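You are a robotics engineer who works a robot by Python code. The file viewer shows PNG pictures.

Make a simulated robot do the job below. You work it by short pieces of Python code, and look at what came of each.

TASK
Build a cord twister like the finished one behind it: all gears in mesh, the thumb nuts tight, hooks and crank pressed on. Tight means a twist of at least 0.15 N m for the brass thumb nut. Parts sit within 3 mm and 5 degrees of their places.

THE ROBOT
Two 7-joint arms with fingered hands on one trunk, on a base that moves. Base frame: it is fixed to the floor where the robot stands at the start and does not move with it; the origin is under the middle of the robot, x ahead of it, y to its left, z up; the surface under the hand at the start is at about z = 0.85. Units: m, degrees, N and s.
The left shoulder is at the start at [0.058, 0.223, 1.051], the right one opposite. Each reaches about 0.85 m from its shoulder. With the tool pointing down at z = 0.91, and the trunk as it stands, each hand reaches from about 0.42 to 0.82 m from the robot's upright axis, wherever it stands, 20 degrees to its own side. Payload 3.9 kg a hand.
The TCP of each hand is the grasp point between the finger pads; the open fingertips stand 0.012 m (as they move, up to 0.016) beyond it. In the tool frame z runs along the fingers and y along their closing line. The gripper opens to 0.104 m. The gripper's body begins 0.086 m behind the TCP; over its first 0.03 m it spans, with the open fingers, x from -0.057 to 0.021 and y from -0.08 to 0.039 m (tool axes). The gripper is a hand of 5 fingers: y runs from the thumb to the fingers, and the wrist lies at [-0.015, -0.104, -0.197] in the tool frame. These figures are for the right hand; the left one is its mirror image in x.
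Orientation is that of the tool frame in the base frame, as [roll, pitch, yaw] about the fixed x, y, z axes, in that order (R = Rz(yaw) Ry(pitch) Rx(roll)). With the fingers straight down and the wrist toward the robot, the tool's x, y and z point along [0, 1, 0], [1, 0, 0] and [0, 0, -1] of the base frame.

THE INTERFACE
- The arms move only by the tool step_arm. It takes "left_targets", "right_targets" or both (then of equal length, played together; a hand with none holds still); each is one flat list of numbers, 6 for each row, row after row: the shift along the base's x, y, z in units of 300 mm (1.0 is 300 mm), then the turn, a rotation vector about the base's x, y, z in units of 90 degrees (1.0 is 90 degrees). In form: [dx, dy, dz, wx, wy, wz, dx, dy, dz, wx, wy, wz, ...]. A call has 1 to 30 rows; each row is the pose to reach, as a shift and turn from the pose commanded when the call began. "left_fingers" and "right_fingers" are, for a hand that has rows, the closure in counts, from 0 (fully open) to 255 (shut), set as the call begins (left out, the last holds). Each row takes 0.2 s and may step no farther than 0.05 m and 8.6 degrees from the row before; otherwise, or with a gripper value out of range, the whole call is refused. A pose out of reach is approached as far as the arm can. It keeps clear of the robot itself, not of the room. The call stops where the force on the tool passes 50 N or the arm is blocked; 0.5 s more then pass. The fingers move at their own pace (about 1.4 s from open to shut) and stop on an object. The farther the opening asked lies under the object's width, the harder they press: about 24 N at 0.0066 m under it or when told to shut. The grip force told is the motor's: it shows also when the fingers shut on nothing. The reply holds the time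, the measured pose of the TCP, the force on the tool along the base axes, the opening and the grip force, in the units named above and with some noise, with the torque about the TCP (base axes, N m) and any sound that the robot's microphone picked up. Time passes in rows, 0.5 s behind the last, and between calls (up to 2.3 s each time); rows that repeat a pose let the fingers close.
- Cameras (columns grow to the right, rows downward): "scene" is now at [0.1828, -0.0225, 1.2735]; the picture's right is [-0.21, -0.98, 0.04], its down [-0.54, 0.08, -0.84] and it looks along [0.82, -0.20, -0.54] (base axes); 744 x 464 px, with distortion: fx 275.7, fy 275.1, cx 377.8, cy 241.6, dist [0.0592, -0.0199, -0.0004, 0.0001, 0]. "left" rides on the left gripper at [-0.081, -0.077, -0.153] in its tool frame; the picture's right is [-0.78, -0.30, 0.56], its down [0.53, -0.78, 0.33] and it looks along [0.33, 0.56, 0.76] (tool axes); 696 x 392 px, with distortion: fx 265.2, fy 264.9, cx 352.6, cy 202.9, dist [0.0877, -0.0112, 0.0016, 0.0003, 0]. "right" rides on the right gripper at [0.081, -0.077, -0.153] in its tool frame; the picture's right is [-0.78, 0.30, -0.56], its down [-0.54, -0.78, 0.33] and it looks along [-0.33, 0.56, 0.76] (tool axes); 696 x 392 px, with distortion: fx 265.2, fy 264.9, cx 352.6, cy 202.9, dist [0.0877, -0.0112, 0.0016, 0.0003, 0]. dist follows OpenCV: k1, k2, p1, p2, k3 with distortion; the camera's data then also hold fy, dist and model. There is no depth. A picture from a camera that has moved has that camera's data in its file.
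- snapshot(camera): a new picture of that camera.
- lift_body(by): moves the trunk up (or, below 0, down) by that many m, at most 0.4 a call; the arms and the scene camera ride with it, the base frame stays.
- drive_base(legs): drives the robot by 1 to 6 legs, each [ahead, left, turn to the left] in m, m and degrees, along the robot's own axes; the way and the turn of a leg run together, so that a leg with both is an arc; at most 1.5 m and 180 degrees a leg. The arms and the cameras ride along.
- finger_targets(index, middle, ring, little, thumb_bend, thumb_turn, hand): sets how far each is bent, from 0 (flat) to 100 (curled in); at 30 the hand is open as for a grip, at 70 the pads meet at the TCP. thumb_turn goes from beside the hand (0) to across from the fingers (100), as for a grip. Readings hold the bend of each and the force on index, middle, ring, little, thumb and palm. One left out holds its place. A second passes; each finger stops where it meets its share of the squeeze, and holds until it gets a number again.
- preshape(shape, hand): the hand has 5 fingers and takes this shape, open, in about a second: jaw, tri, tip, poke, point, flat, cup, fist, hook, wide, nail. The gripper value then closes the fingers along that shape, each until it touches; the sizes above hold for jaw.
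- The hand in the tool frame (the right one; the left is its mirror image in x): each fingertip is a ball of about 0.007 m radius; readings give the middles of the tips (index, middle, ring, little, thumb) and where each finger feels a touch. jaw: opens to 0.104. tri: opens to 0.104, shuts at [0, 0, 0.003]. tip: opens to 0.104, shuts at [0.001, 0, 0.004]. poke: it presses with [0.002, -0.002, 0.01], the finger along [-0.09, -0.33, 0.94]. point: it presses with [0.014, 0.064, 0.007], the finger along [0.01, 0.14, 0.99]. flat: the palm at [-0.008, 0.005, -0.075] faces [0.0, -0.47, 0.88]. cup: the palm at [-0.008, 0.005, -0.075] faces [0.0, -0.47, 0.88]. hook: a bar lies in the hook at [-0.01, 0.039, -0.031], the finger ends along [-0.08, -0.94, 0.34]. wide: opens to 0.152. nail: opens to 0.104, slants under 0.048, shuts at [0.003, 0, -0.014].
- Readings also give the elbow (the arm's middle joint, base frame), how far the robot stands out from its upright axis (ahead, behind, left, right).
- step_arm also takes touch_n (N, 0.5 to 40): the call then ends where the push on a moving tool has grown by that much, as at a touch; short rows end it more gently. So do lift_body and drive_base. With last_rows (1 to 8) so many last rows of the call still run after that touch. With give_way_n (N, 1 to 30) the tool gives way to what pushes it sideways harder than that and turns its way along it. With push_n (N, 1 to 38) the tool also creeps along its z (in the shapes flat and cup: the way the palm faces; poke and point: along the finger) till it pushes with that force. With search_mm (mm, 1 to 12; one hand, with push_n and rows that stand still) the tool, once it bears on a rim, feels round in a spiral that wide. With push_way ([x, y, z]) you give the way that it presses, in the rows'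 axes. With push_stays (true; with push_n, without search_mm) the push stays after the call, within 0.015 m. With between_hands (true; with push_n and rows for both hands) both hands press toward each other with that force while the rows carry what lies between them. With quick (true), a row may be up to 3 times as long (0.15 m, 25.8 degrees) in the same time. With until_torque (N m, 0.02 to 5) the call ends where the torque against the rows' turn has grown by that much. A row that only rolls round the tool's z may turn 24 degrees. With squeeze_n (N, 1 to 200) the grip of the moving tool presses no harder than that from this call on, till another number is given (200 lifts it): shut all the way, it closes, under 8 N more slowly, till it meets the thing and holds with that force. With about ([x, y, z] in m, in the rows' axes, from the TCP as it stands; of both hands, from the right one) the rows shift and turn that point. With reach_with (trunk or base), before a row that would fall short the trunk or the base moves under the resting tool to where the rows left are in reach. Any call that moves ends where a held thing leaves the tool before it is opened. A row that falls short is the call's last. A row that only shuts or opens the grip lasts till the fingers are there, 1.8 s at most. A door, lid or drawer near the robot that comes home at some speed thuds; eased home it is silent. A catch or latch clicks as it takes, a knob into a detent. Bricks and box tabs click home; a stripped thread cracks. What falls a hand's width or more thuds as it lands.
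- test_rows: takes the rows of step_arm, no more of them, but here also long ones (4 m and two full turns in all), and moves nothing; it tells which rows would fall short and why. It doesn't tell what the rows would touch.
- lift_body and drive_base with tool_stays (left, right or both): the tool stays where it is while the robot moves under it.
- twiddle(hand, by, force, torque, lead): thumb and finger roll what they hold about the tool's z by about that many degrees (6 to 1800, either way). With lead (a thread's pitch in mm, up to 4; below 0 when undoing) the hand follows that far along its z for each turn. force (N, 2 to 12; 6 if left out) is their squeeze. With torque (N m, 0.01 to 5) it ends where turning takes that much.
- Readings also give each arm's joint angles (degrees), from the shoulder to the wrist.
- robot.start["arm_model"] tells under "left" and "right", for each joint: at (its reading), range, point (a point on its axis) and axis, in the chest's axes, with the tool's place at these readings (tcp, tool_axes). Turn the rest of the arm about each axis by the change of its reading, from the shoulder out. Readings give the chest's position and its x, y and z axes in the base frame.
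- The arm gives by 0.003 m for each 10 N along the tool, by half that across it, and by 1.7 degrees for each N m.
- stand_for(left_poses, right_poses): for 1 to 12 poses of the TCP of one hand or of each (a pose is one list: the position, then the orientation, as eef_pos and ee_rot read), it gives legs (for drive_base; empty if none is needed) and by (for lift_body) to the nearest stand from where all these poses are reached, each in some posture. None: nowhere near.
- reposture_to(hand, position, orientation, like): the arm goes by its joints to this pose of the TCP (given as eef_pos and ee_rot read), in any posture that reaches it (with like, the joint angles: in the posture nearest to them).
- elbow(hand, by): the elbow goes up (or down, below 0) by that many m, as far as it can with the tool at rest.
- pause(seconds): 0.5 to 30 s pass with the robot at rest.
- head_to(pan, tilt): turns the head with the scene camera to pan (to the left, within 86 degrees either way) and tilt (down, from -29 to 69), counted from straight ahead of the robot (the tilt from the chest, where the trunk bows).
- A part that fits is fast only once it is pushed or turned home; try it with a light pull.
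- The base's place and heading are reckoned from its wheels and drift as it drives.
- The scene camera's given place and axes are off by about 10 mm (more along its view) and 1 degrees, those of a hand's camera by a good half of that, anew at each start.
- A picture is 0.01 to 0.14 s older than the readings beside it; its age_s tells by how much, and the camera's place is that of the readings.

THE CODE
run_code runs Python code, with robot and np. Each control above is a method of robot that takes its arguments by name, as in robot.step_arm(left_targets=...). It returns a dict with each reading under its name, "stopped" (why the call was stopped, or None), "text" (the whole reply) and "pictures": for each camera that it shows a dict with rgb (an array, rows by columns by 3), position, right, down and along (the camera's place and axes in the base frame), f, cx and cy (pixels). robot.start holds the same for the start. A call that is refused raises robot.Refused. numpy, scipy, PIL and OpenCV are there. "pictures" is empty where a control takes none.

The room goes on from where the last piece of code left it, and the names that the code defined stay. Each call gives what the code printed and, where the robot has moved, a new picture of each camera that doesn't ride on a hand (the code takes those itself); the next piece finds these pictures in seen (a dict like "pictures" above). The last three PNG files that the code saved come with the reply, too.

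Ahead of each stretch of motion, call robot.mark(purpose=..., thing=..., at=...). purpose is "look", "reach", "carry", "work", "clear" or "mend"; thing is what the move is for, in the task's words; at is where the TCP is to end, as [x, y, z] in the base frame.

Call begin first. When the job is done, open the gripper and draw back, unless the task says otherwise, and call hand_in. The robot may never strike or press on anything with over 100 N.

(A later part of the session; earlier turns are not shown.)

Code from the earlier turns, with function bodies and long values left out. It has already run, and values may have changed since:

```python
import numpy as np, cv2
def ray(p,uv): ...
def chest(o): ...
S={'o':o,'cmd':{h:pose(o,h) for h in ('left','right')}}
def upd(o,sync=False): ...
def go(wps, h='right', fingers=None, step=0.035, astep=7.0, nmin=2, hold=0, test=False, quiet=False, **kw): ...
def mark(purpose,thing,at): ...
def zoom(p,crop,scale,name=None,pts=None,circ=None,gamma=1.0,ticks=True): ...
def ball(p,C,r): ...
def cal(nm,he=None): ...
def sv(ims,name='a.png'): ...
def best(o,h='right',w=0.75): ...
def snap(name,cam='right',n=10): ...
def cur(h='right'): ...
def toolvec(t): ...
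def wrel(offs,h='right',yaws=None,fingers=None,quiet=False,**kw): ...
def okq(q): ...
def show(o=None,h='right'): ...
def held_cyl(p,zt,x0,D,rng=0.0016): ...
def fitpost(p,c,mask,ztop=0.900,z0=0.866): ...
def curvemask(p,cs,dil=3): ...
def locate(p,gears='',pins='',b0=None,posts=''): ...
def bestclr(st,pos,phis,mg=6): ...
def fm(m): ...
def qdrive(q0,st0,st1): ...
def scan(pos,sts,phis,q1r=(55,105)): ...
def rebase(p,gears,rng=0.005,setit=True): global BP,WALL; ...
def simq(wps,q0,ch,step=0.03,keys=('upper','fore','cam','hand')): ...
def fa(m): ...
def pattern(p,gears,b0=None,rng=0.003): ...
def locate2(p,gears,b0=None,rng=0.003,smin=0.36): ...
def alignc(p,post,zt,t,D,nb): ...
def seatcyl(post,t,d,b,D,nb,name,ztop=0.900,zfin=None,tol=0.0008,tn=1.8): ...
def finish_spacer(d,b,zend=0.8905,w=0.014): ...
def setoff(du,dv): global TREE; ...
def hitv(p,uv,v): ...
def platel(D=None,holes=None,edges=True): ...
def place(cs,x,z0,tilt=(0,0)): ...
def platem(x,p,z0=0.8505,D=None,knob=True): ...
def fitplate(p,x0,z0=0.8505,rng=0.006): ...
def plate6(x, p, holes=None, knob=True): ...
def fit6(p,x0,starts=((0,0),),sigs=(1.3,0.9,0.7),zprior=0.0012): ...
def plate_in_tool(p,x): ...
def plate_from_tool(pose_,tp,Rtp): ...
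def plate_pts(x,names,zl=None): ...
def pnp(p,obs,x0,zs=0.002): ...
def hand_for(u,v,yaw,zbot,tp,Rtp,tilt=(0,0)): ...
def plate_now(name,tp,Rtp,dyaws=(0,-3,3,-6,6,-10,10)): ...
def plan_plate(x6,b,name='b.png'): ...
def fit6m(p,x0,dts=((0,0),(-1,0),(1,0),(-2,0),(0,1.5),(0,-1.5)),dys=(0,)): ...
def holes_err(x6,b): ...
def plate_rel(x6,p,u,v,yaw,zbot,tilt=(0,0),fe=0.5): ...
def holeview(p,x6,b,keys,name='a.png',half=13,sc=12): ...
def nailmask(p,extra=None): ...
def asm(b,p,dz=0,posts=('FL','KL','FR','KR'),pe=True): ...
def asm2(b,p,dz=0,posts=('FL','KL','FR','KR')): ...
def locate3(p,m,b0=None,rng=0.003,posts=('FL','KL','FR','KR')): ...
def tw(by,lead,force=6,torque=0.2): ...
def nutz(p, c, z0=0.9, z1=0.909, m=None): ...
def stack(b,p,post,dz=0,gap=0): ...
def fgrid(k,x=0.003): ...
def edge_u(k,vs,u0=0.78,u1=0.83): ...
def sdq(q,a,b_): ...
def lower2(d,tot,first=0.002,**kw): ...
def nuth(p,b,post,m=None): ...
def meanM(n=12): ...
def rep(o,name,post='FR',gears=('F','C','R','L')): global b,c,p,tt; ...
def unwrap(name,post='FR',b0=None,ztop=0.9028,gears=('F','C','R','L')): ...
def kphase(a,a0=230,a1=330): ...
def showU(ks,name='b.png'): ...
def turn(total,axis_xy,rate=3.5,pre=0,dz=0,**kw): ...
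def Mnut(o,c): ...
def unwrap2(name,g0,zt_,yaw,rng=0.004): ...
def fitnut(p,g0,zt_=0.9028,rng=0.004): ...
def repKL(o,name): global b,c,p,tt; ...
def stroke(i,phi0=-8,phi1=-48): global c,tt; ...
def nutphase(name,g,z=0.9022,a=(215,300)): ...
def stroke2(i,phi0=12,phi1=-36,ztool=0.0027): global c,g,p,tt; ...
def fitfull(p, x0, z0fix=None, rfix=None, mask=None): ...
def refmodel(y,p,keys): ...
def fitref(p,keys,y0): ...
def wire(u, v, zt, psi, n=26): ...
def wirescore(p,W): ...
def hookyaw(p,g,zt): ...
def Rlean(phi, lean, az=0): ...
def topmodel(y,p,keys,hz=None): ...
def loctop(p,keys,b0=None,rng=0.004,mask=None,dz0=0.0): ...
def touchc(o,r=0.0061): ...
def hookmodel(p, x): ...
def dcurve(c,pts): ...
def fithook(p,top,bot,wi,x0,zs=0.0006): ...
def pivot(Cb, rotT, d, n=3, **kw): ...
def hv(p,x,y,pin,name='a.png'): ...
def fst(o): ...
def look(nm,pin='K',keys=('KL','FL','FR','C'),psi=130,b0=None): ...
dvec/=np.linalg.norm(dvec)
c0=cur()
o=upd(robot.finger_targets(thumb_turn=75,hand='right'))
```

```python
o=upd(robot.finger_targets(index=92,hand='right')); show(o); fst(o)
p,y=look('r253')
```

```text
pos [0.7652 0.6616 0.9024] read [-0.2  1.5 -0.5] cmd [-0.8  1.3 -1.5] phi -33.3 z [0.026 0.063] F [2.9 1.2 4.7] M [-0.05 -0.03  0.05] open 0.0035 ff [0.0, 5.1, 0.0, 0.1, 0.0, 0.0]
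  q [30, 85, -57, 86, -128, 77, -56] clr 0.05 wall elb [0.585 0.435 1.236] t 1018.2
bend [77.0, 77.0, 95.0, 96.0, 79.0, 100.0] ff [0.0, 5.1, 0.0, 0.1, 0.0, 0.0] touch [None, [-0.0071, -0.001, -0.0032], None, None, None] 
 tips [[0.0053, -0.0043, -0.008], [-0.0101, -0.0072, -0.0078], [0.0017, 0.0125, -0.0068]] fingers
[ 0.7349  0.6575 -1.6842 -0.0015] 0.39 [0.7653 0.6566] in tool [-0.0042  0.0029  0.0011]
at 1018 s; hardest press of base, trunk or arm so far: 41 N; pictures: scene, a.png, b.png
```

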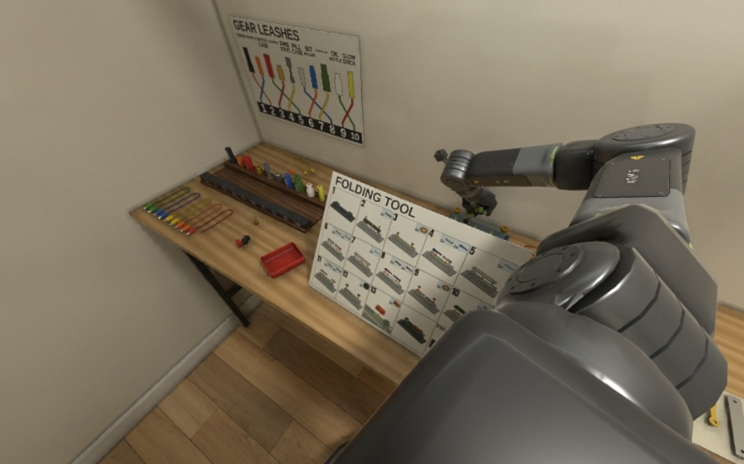

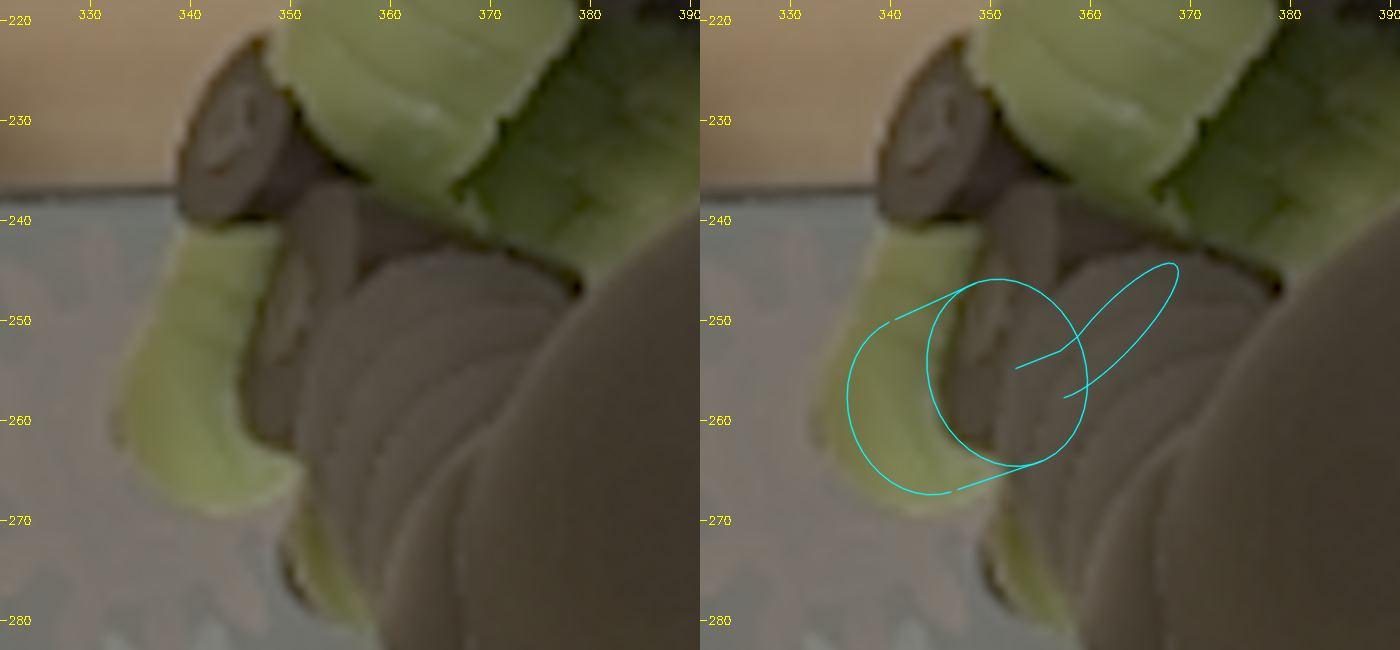

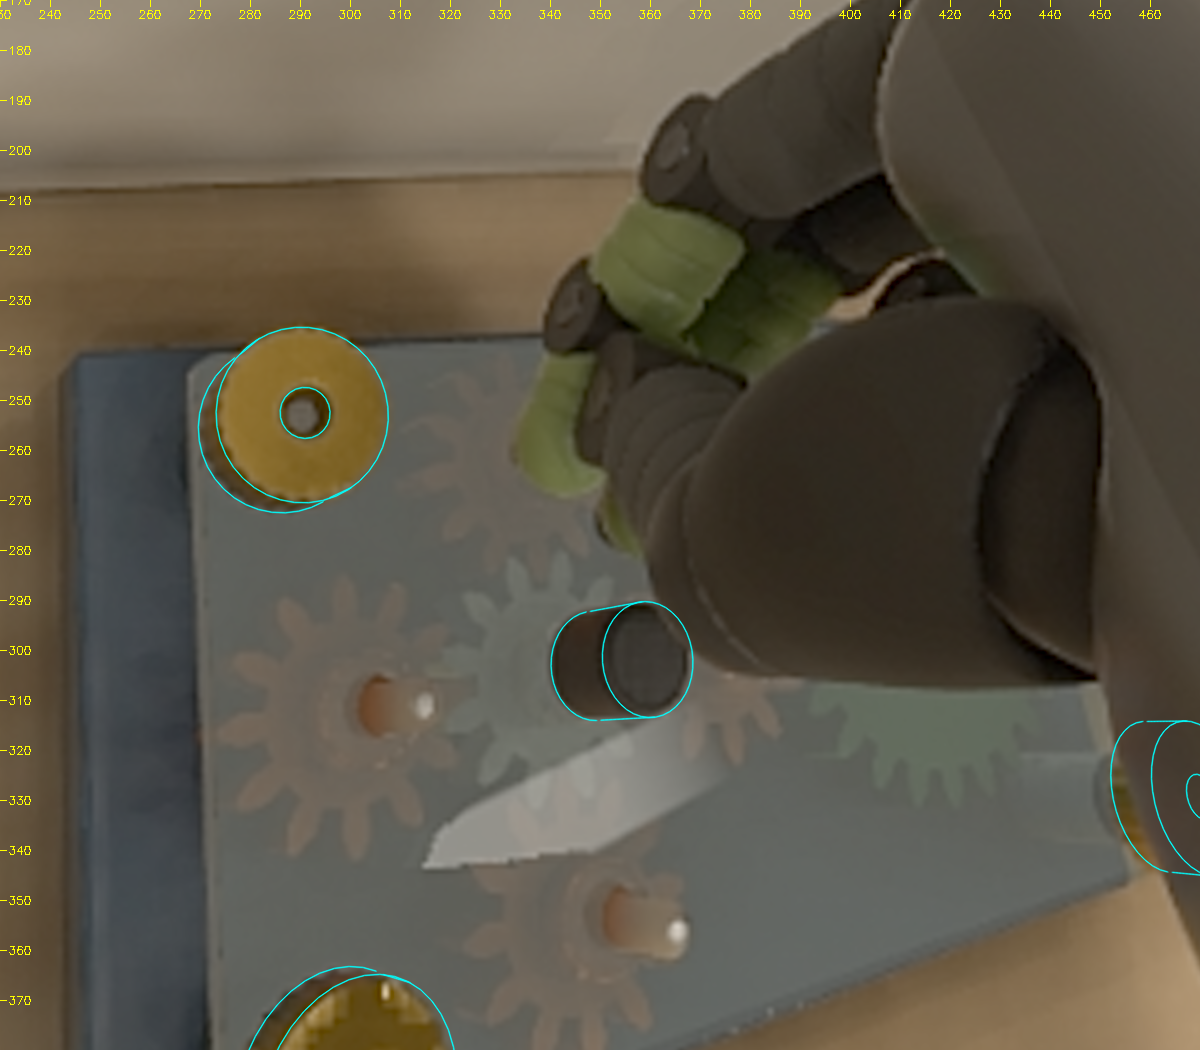

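```python
def toolray(p,uv,x):
    P,R=p['pose']; d=R.T@ray(p,[uv])[0]; c0=R.T@(p['position']-P); return np.round((c0+d*(x-c0[0])/d[0])*1e3,1)
ims=[]
for nm in ('r238','r240','r241','r248','r253'):
    p=cal(nm); P,R=p['pose']; ft=p['o']['right_fingertips']; print(nm,p['o']['right_bend'],ft[0],ft[1],ft[4])
    ims.append(zoom(p,(320,185,400,295),5,gamma=0.45,circ=[ball(p,P+R@np.array(ft[i]),0.007) for i in (0,4)]))
sv(ims[:3]); sv(ims[3:],'b.png')
p=cal('r248')
for nm,uv in (('index DIP cap',(342,229)),('index PIP cap',(363,202)),('thumb IP cap',(350,250))):
    print(nm,[toolray(p,uv,x).tolist() for x in (0.006,0.009,0.012,0.015)])
print([k for k in robot.start.keys()])
```

```text
r238 [70.0, 70.0, 100.0, 100.0, 68.0, 100.0] [0.0095, 0.0086, 0.0033] [-0.0084, 0.0081, 0.0035] [0.0005, -0.009, 0.0028]
r240 [72.0, 74.0, 100.0, 100.0, 76.0, 100.0] [0.009, 0.0003, 0.0008] [-0.012, -0.0039, -0.0025] [-0.0007, 0.0031, 0.0002]
r241 [74.0, 74.0, 95.0, 96.0, 80.0, 100.0] [0.0077, -0.0007, -0.0022] [-0.0097, -0.0008, -0.0039] [0.0028, 0.0143, -0.0088]
r248 [74.0, 76.0, 95.0, 96.0, 80.0, 100.0] [0.0061, -0.0018, -0.0022] [-0.01, -0.0051, -0.0063] [0.001, 0.0142, -0.0071]
r253 [77.0, 77.0, 95.0, 96.0, 79.0, 100.0] [0.0053, -0.0043, -0.008] [-0.0101, -0.0072, -0.0078] [0.0017, 0.0125, -0.0068]
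index DIP cap [[6.0, 21.5, 7.4], [9.0, 17.6, 0.7], [12.0, 13.8, -6.0], [15.0, 10.0, -12.7]]
index PIP cap [[6.0, 39.9, -10.8], [9.0, 35.3, -16.8], [12.0, 30.7, -22.7], [15.0, 26.1, -28.7]]
thumb IP cap [[6.0, -1.6, -15.9], [9.0, -4.5, -21.7], [12.0, -7.4, -27.4], [15.0, -10.3, -33.2]]
['stopped', 'text', 't', 'left_eef_pos', 'left_ee_rot', 'left_wrist_force', 'left_moment', 'left_opening', 'left_grasp_force', 'left_shape', 'left_bend', 'left_finger forces', 'left_fingertips', 'left_joint angles', 'left_elbow', 'right_eef_pos', 'right_ee_rot', 'right_wrist_force', 'right_moment', 'right_opening', 'right_grasp_force', 'right_shape', 'right_bend', 'right_finger forces', 'right_fingertips', 'right_joint angles', 'right_elbow', 'trunk travel left (down, up)', 'robot x, y, heading', 'stands out', 'chest position', 'chest axes', 'head pan, tilt', 'pictures', 'arm_model']
at 1018 s; hardest press of base, trunk or arm so far: 41 N; pictures: a.png, b.png
```

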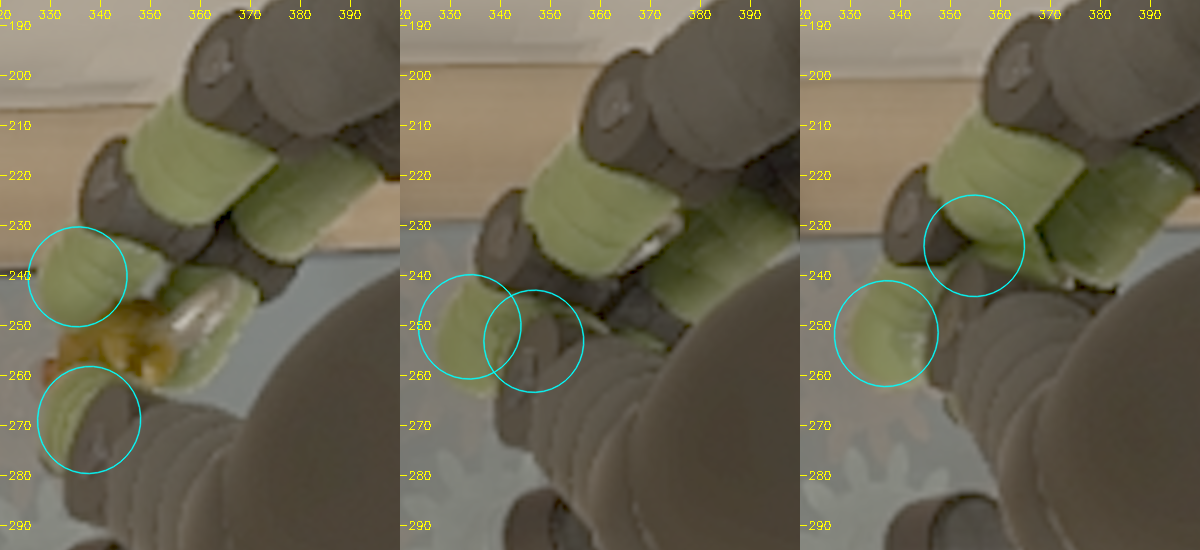

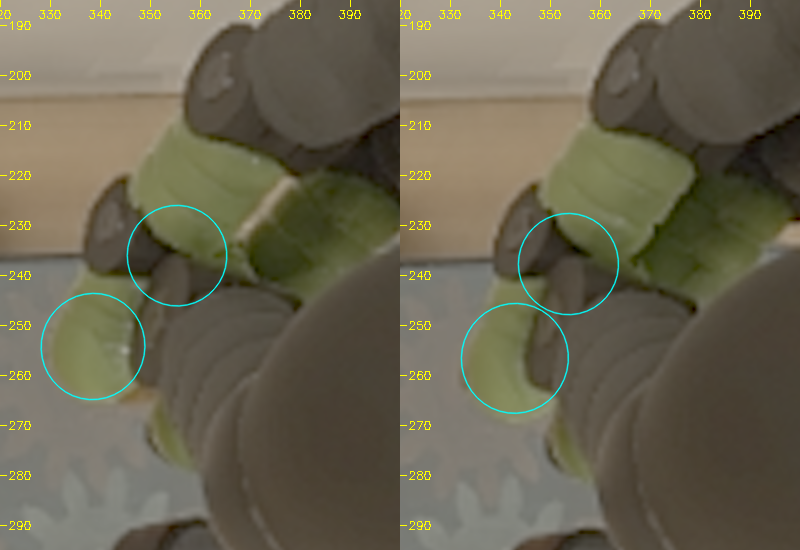

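```python
o=upd(robot.finger_targets(index=60,thumb_bend=94,thumb_turn=100,hand='right')); show(o); fst(o)
p,y=look('r254')
```

```text
pos [0.762  0.6642 0.903 ] read [ 0.9  0.4 -0.2] cmd [ 2.3 -1.4 -2.1] phi -33.2 z [0.023 0.068] F [-1.  5.  5.] M [-0.04  0.02  0.01] open 0.0025 ff [20.2, 2.8, 0.0, 0.0, 0.6, 0.1]
  q [30, 85, -57, 86, -128, 77, -56] clr 0.054 wall elb [0.583 0.436 1.236] t 1019.2
bend [75.0, 76.0, 95.0, 96.0, 82.0, 100.0] ff [20.2, 2.8, 0.0, 0.0, 0.6, 0.1] touch [[0.002, 0.0075, -0.0068], [-0.0075, 0.0046, -0.0042], None, None, [-0.0029, 0.0015, -0.0211]] 
 tips [[0.0061, -0.0013, -0.0049], [-0.0099, -0.0039, -0.0065], [0.0016, 0.0153, -0.0093]] fingers
[ 0.734   0.6577 -1.704  -0.0014] 0.41 [0.7644 0.6568] in tool [-0.005   0.0061  0.0014]
at 1019 s; hardest press of base, trunk or arm so far: 41 N; pictures: scene, a.png, b.png
```

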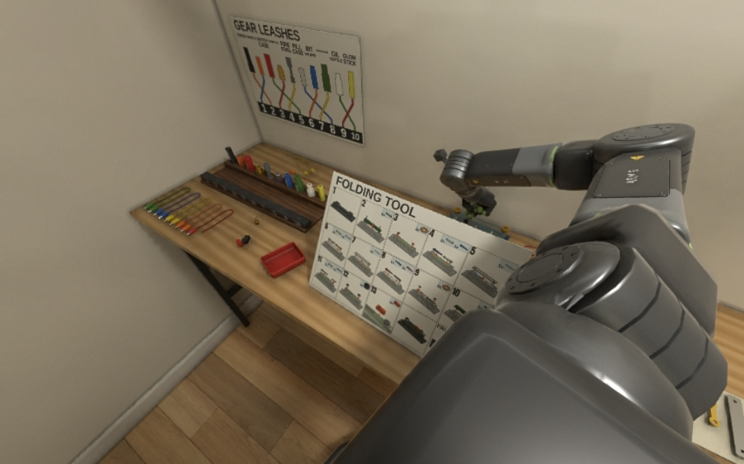

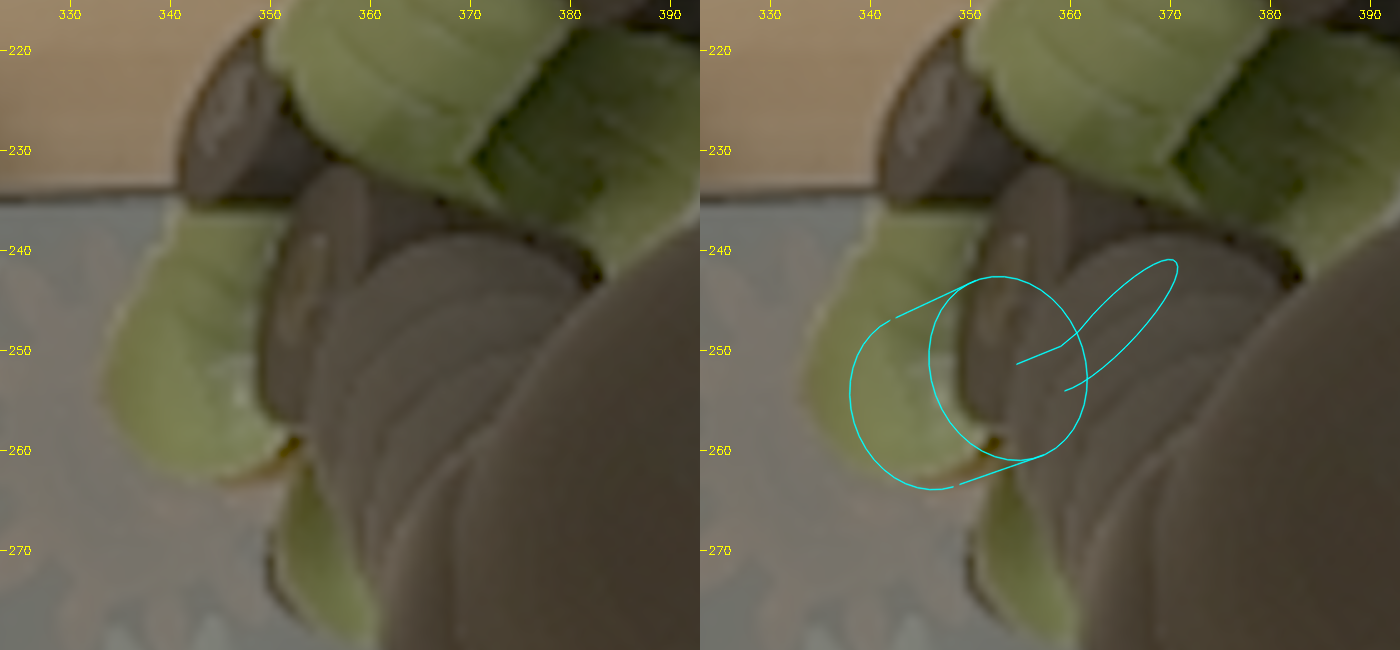

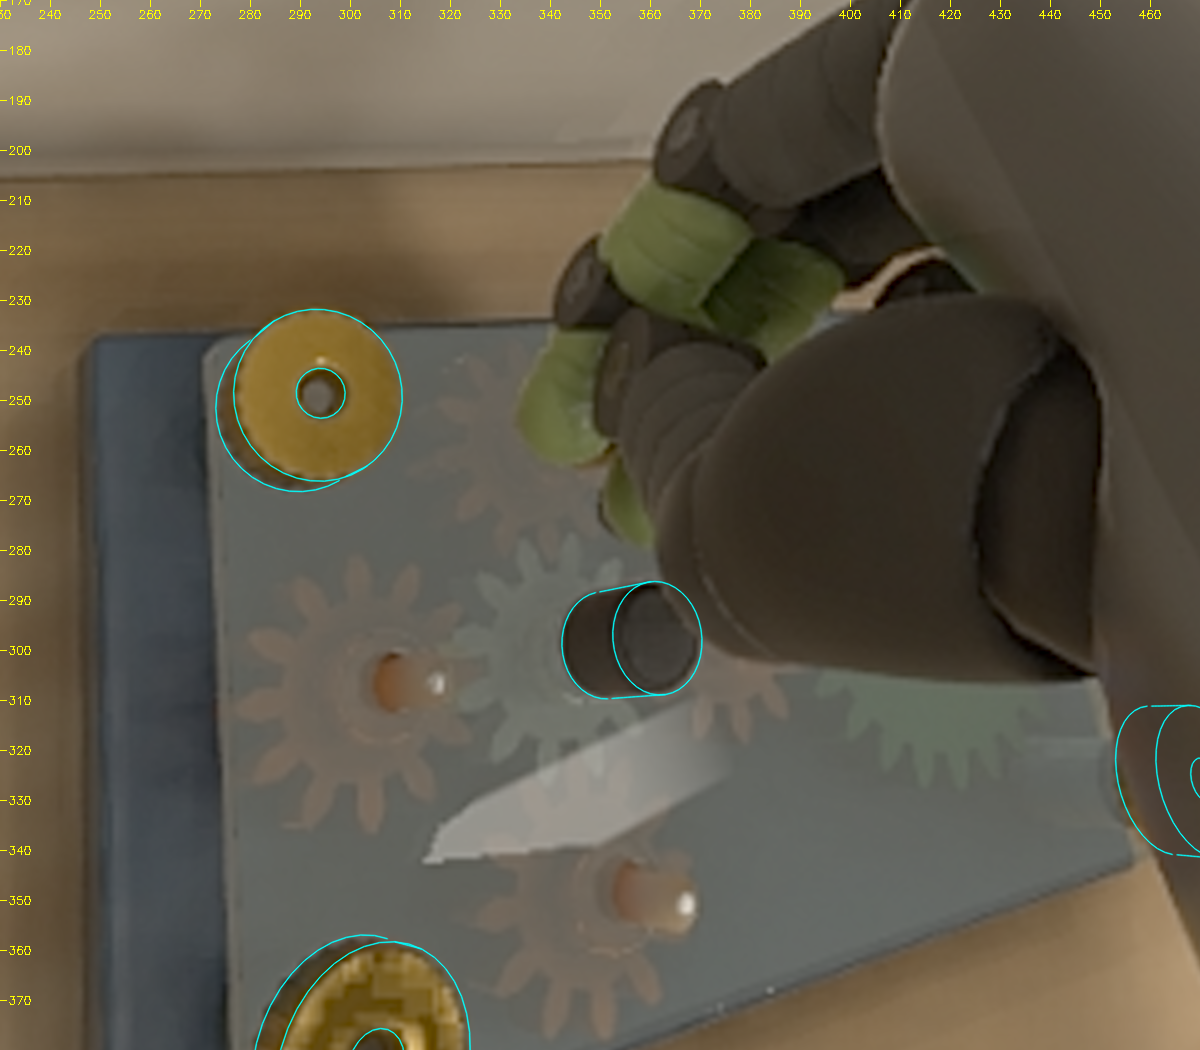

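```python
o=upd(robot.finger_targets(index=75,thumb_bend=80,thumb_turn=70,hand='right')); show(o); fst(o)
mx=-toolvec([1,0,0]); mx[2]=0
o=wrel([tuple(mx*s+[0,0,z]) for s,z in ((0.001,0.001),(0.0025,0.002),(0.004,0.0025),(0.005,0.0025))]); fst(o)
p,y=look('r255')
```

```text
pos [0.7646 0.6634 0.9034] read [-1.   1.2 -0.8] cmd [-0.3 -0.6 -2.5] phi -33.3 z [0.025 0.067] F [2.2 5.6 6.3] M [-0.04  0.05 -0.02] open 0.0017 ff [0.0, 5.5, 0.1, 0.0, 0.1, 0.0]
  q [30, 85, -57, 86, -128, 77, -56] clr 0.051 wall elb [0.585 0.435 1.236] t 1020.3
bend [75.0, 76.0, 95.0, 96.0, 80.0, 100.0] ff [0.0, 5.5, 0.1, 0.0, 0.1, 0.0] touch [None, [-0.0066, -0.0016, -0.0018], None, None, None] 
 tips [[0.0049, -0.0024, -0.005], [-0.0095, -0.0061, -0.0071], [0.0013, 0.0142, -0.0071]] fingers
pos [0.7626 0.6629 0.9045] read [ 0.8  1.  -1. ] cmd [-1.1 -4.2 -1.1] phi -33.1 z [0.025 0.07 ] F [5.3 9.1 0. ] M [-0.02 -0.01  0.03] open 0.0017 ff [0.0, 7.9, 0.1, 0.1, 0.0, 0.0]
  q [30, 86, -57, 87, -128, 77, -55] clr 0.053 wall elb [0.585 0.434 1.24 ] t 1021.2
bend [75.0, 76.0, 95.0, 96.0, 82.0, 100.0] ff [0.0, 7.9, 0.1, 0.1, 0.0, 0.0] touch [None, [-0.007, 0.0005, -0.0054], None, None, None] 
 tips [[0.0049, -0.0024, -0.005], [-0.0104, -0.0048, -0.0064], [0.0013, 0.0142, -0.0071]] fingers
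[ 0.7338  0.6572 -1.7902 -0.0008] 0.42 [0.7642 0.6563] in tool [-0.0048  0.005   0.0024]
at 1021 s; hardest press of base, trunk or arm so far: 41 N; pictures: scene, a.png, b.png
```

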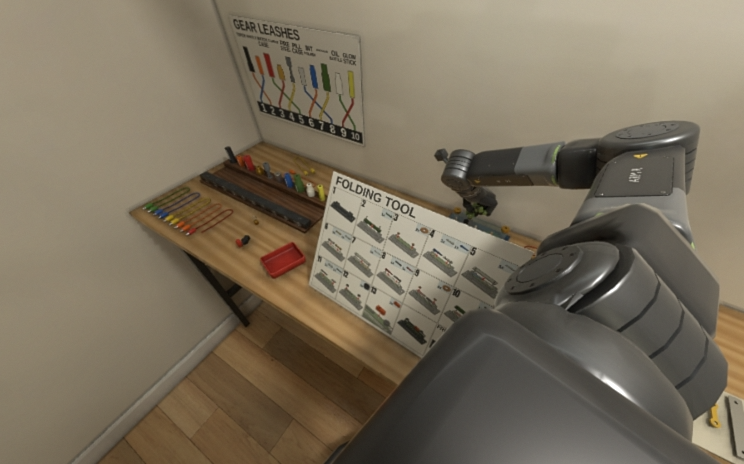

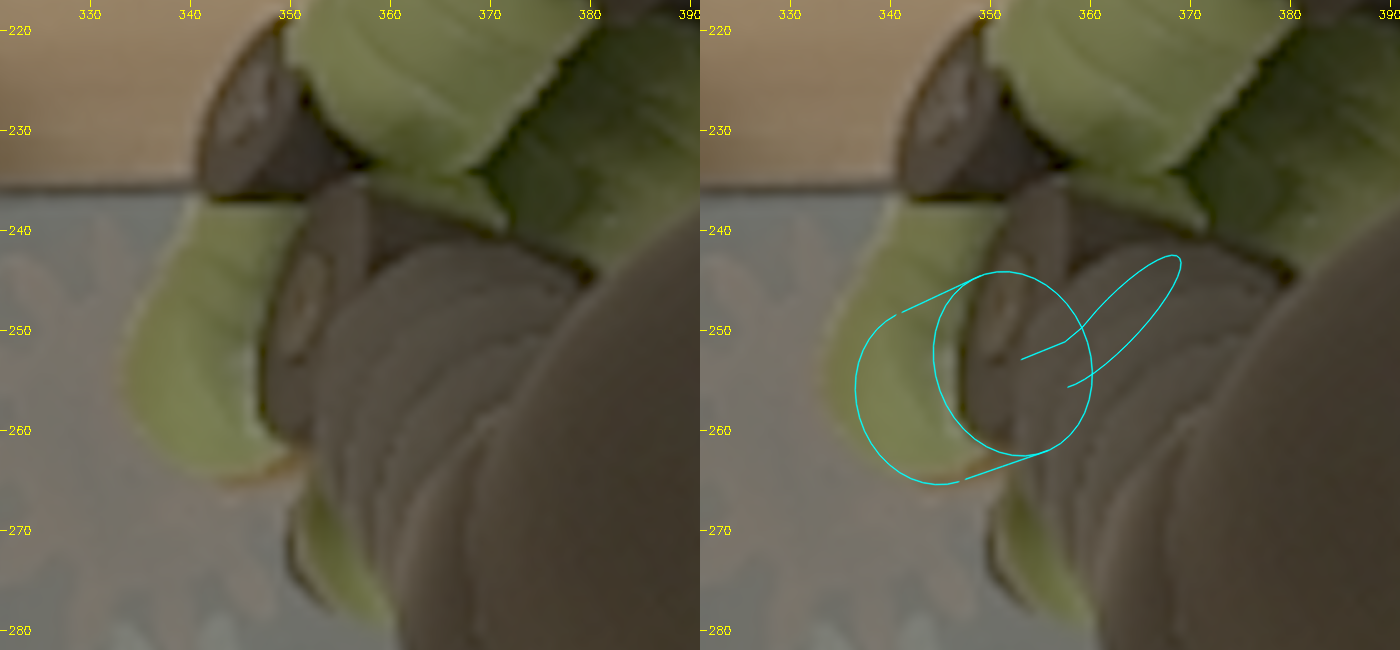

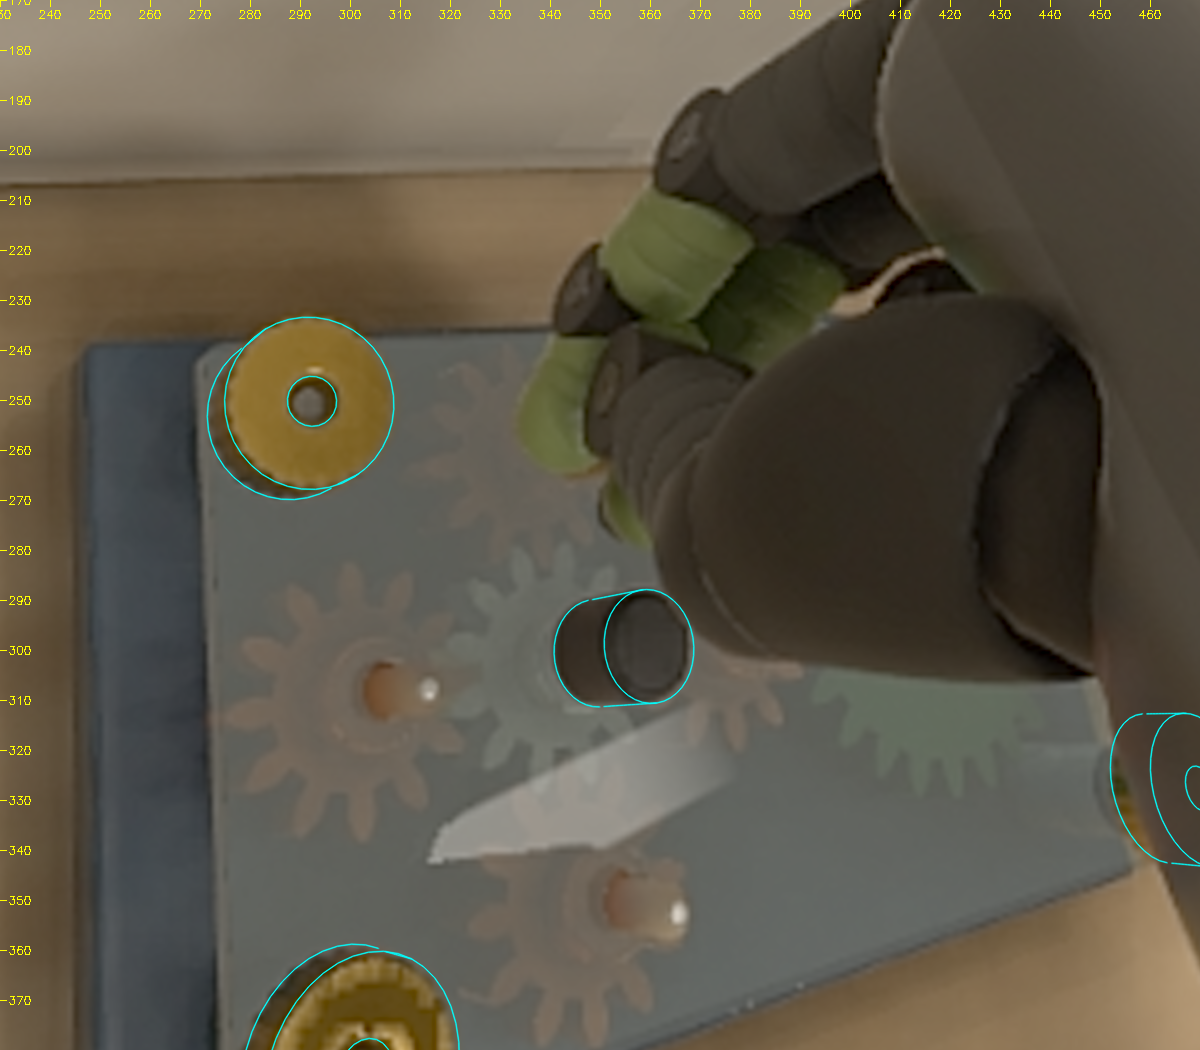

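```python
o=wrel([(0.0015,0.003,0),(0.003,0.0062,0.0005),(0.003,0.0064,0.002),(0.003,0.0066,0.005),(0.003,0.007,0.009),(0.003,0.007,0.014),(0.003,0.007,0.02)],touch_n=14); fst(o)
S['cmd']['right']=best(S['o'],'right',0.5)
q0=np.array(S['o']['right_joint angles'],float); ch=chest(S['o'])
for tg,ph in (((0.69,0.80),-25),((0.70,0.79),-15),((0.68,0.80),-33)):
    q,m=simq([((0.755,0.675,0.94),-33),((*tg,0.93),ph),((*tg,0.866),ph)],q0,ch); print(tg,ph,np.round(q),fa(m))
p,y=look('r256')
```

```text
pos [0.7646 0.6635 0.923 ] read [0.8 0.8 0.1] cmd [-0.   2.2  0.4] phi -33.1 z [0.027 0.062] F [ 0.4  0.  -0.3] M [-0.03 -0.01  0.01] open 0.0011 ff [0.0, 8.6, 0.0, 0.1, 0.0, 0.0]
  q [32, 87, -56, 87, -127, 79, -57] clr 0.052 wall elb [0.584 0.43  1.244] t 1023.9
bend [75.0, 76.0, 95.0, 96.0, 82.0, 100.0] ff [0.0, 8.6, 0.0, 0.1, 0.0, 0.0] touch [None, [-0.0068, 0.002, -0.0058], None, None, None] 
 tips [[0.0049, -0.0024, -0.005], [-0.0104, -0.0048, -0.0064], [0.0013, 0.0142, -0.0071]] fingers
(0.69, 0.8) -25 [  42.   60.  -55.   74. -143.   92.  -64.] -0.006u e0.000 j6:15 q6:84 dq5 up-6 fo29 ha51 ca101 fi128 wa55
(0.7, 0.79) -15 [  39.   65.  -55.   79. -143.   84.  -70.] 0.006u e0.000 j5:20 q6:84 dq5 up6 fo41 ha59 ca107 fi140 wa55
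(0.68, 0.8) -33 [  43.   57.  -55.   72. -142.   97.  -58.] -0.013u e0.000 j6:10 q6:85 dq5 up-13 fo22 ha46 ca96 fi120 wa55
[ 0.7342  0.6574 -1.6807 -0.0016] 0.42 [0.7645 0.6565] in tool [-0.0074  0.004   0.0217]
at 1024 s; hardest press of base, trunk or arm so far: 41 N; pictures: scene, a.png, b.png
```

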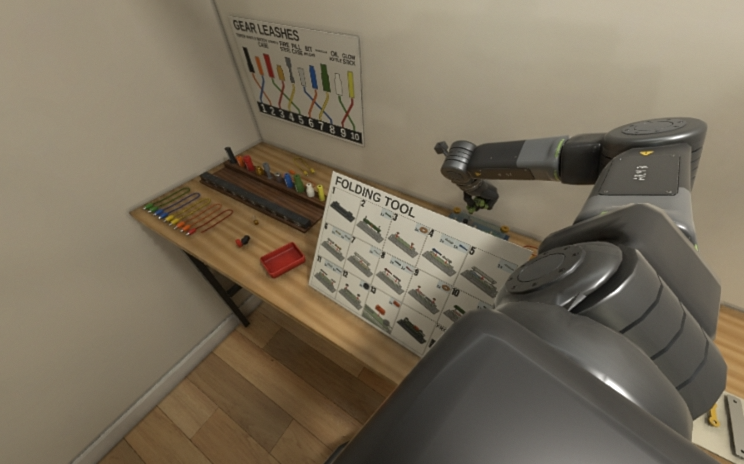

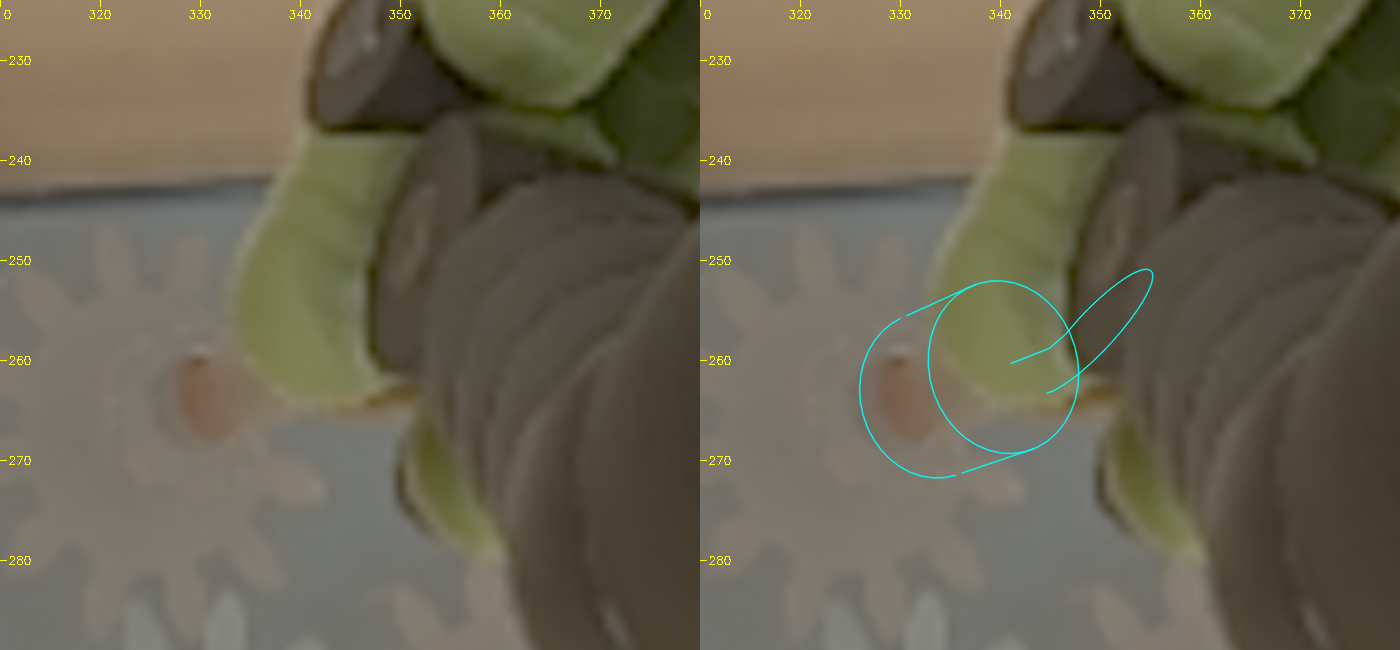

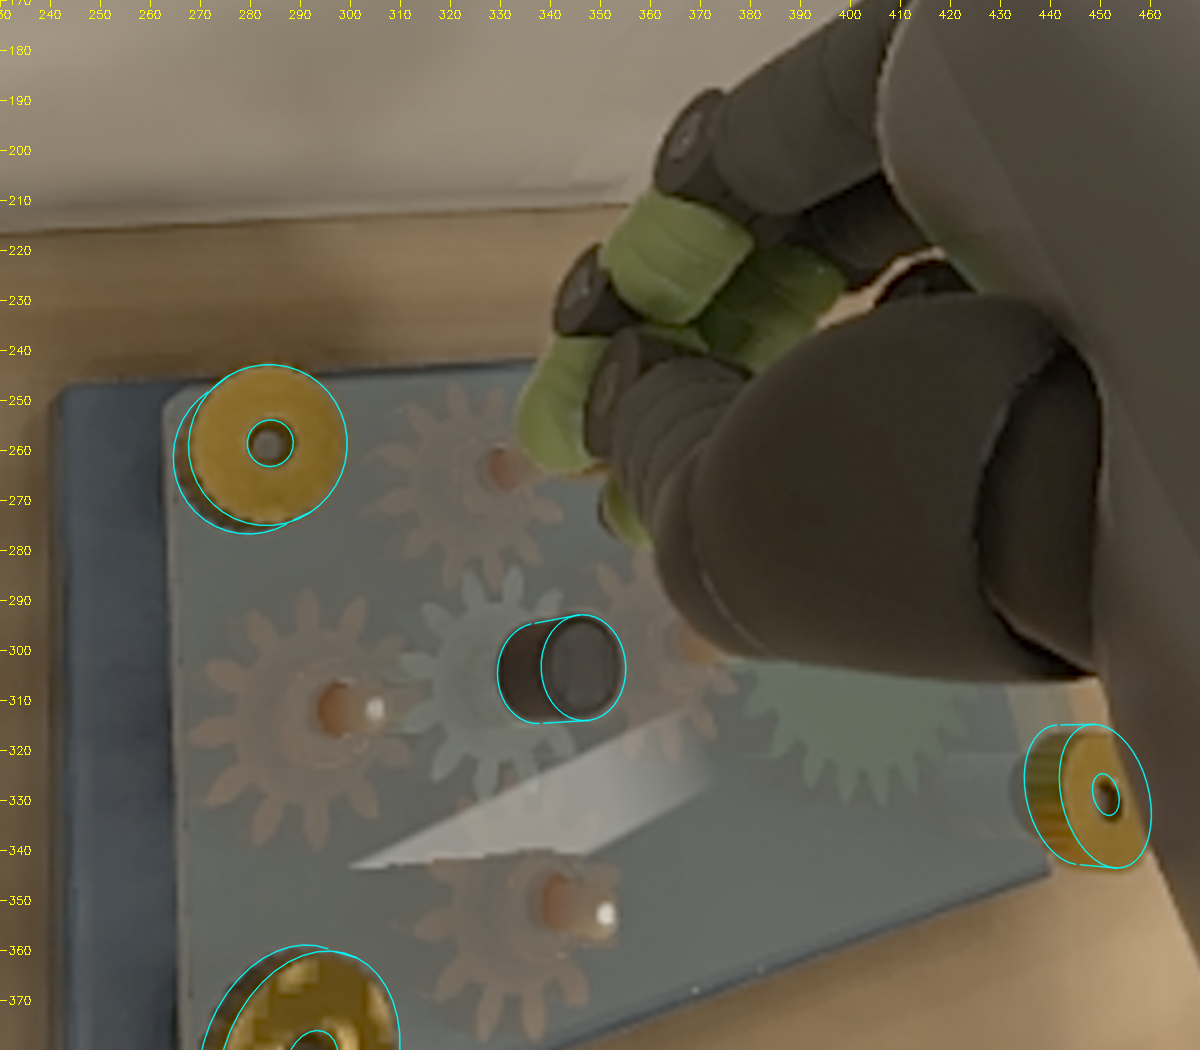

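```python
q0=np.array(S['o']['right_joint angles'],float); ch=chest(S['o'])
W=[((0.74,0.662,0.935),-40),((0.665,0.66,0.93),-62),((0.632,0.66,0.905),-71),((0.626,0.66,0.872),-72)]
q,m=simq(W,q0,ch); print(np.round(q),fa(m))
mark('mend','hook',(0.626,0.66,0.862))
o=go(W,step=0.022,astep=6); fst(o)
o=lower2((0,0),0.016,touch_n=2.5); fst(o)
p=snap('r257'); zoom(p,(300,180,420,300),8,'a.png',gamma=0.5)
```

```text
[  31.   73.  -54.   91. -115.  105.  -14.] 0.032u e0.000 j6:6 q6:83 dq6 up32 fo42 ha50 ca102 fi90 wa54
pos [0.6255 0.659  0.8738] read [ 0.8  0.2 -0.3] cmd [ 0.5  1.  -1.8] phi -71.8 z [-0.    -0.002] F [-0.5 -1.2 -0.4] M [ 0.03 -0.02  0.04] open 0.0011 ff [0.0, 7.4, 0.1, 0.1, 0.0, 0.1]
  q [31, 74, -53, 92, -115, 106, -14] clr 0.033 upper elb [0.576 0.471 1.181] t 1026.3
bend [75.0, 76.0, 95.0, 96.0, 82.0, 100.0] ff [0.0, 7.4, 0.1, 0.1, 0.0, 0.1] touch [None, [-0.0068, 0.0024, -0.007], None, None, None] 
 tips [[0.0052, -0.0013, -0.0047], [-0.0104, -0.0048, -0.0064], [0.0013, 0.0142, -0.0071]] fingers
pos [0.6262 0.6579 0.8622] read [ 0.3  1.6 -1.3] cmd [ 0.1  0.5 -0.4] phi -72.3 z [-0.002 -0.003] F [-0.2 -0.9  0.2] M [-0.01  0.02  0.02] open 0.001 ff [0.1, 7.4, 0.1, 0.0, 0.1, 0.0]
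  q [30, 72, -54, 90, -115, 104, -14] clr 0.029 upper elb [0.575 0.473 1.176] t 1029.0
  STOPPED: stopped in row 11 (right hand): the force on the tool changed by as much as was asked; the commanded pose now 
bend [75.0, 76.0, 95.0, 96.0, 82.0, 100.0] ff [0.1, 7.4, 0.1, 0.0, 0.1, 0.0] touch [None, [-0.007, 0.002, -0.0052], None, None, None] 
 tips [[0.0052, -0.0013, -0.0047], [-0.0104, -0.0048, -0.0064], [0.0013, 0.0142, -0.0071]] fingers
at 1029 s; hardest press of base, trunk or arm so far: 41 N; pictures: scene, a.png
```

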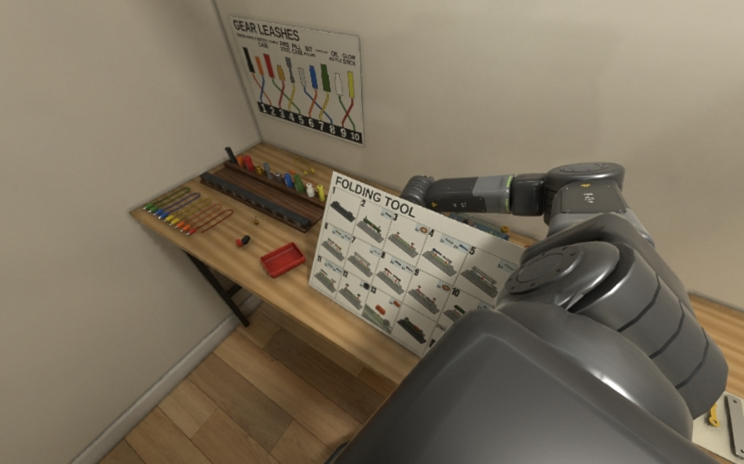

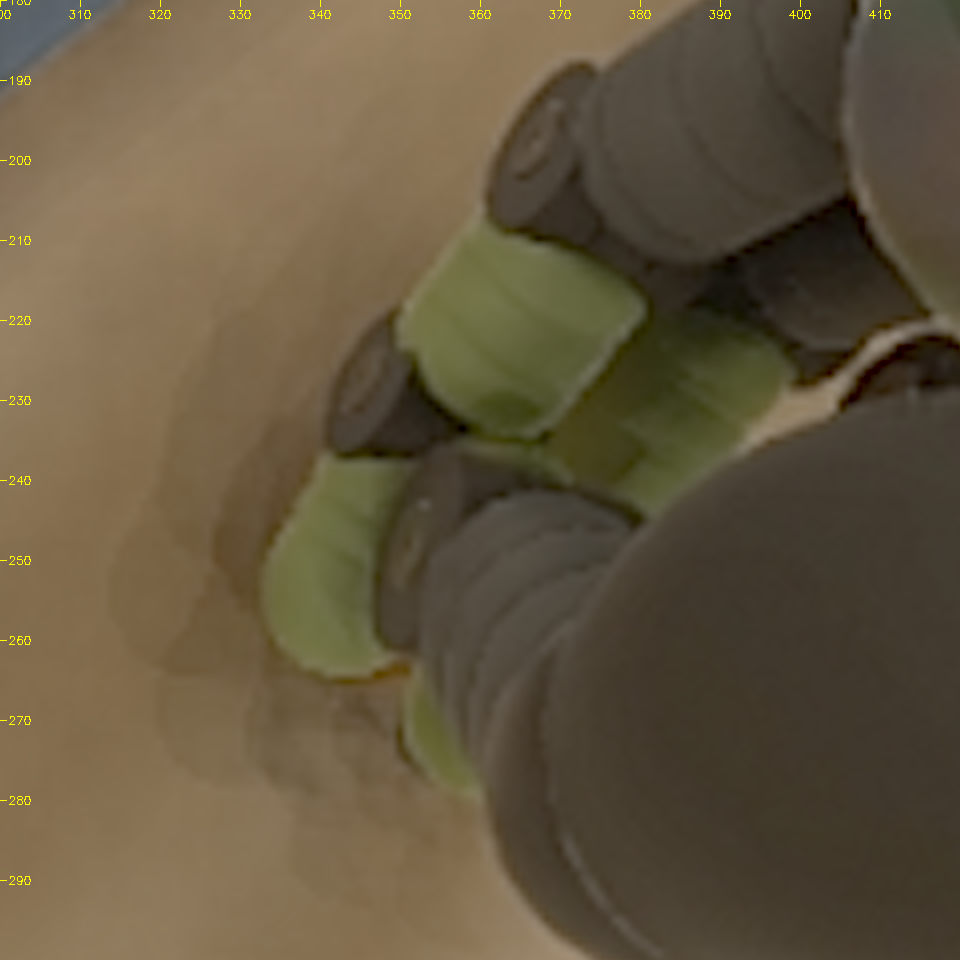

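```python
o=wrel([(0,0,0.002),(0,0,0.0035)],quiet=True)
o=upd(robot.finger_targets(index=58,middle=58,thumb_bend=92,thumb_turn=100,hand='right')); show(o); fst(o)
p=snap('r258'); zoom(p,(300,170,420,300),8,'a.png',gamma=0.5)
```

```text
pos [0.6259 0.6585 0.8659] read [-0.3  2.7 -1.9] cmd [ 0.4 -0.1 -0.6] phi -72.3 z [-0.001 -0.003] F [-0.7  0.7 -0.2] M [0.01 0.01 0.02] open 0.0023 ff [0.0, 0.0, 0.1, 0.1, 0.0, 0.1]
  q [30, 73, -54, 90, -115, 105, -14] clr 0.031 upper elb [0.575 0.472 1.177] t 1031.3
bend [74.0, 75.0, 95.0, 96.0, 85.0, 100.0] ff [0.0, 0.0, 0.1, 0.1, 0.0, 0.1] touch None 
 tips [[0.0058, 0.0014, -0.0042], [-0.0093, -0.0016, -0.0061], [0.0011, 0.0168, -0.0089]] fingers
at 1032 s; hardest press of base, trunk or arm so far: 41 N; pictures: scene, a.png
```

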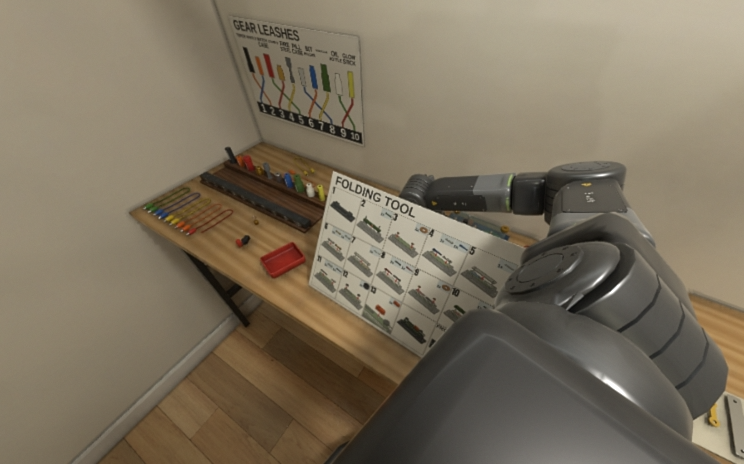

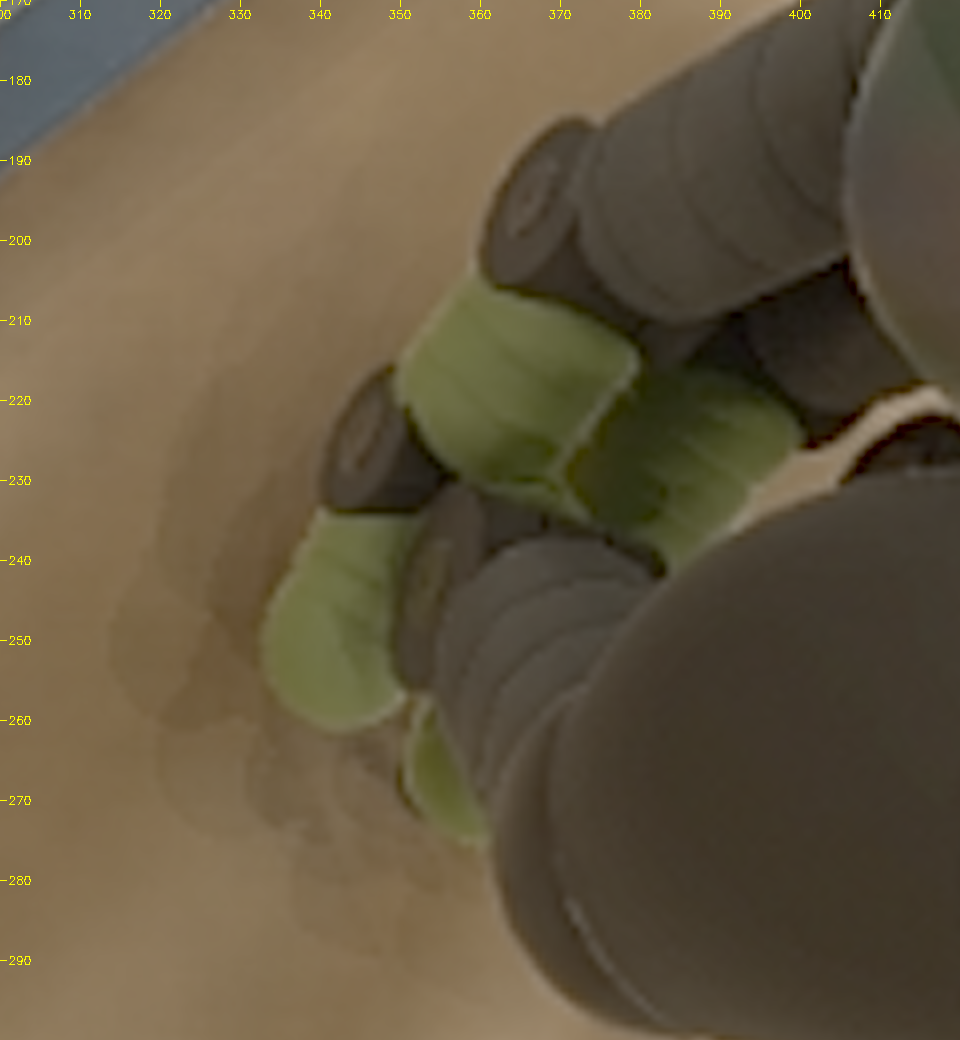

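```python
o=upd(robot.finger_targets(index=50,middle=50,thumb_bend=100,hand='right')); show(o); fst(o); print(o['right_grasp_force'])
p=snap('r259'); zoom(p,(300,170,420,300),8,'a.png',gamma=0.5)
print([l for l in o['text'].split('\n') if ':' not in l])
```

```text
pos [0.6257 0.6584 0.8662] read [-0.2  2.9 -1.8] cmd [ 0.6  0.1 -0.9] phi -72.3 z [-0.001 -0.004] F [-0.5  0.6  0.4] M [-0.06  0.04 -0.01] open 0.0077 ff [0.0, 0.7, 0.1, 0.1, 0.0, 0.1]
  q [30, 73, -54, 90, -115, 105, -14] clr 0.031 upper elb [0.575 0.472 1.177] t 1032.9
bend [71.0, 61.0, 95.0, 96.0, 91.0, 100.0] ff [0.0, 0.7, 0.1, 0.1, 0.0, 0.1] touch [None, [-0.0053, 0.022, 0.0044], None, None, None] 
 tips [[0.006, 0.0085, -0.0023], [-0.0106, 0.02, 0.0024], [0.0008, 0.026, -0.0159]] fingers
0.7
[]
at 1034 s; hardest press of base, trunk or arm so far: 41 N; pictures: scene, a.png
```

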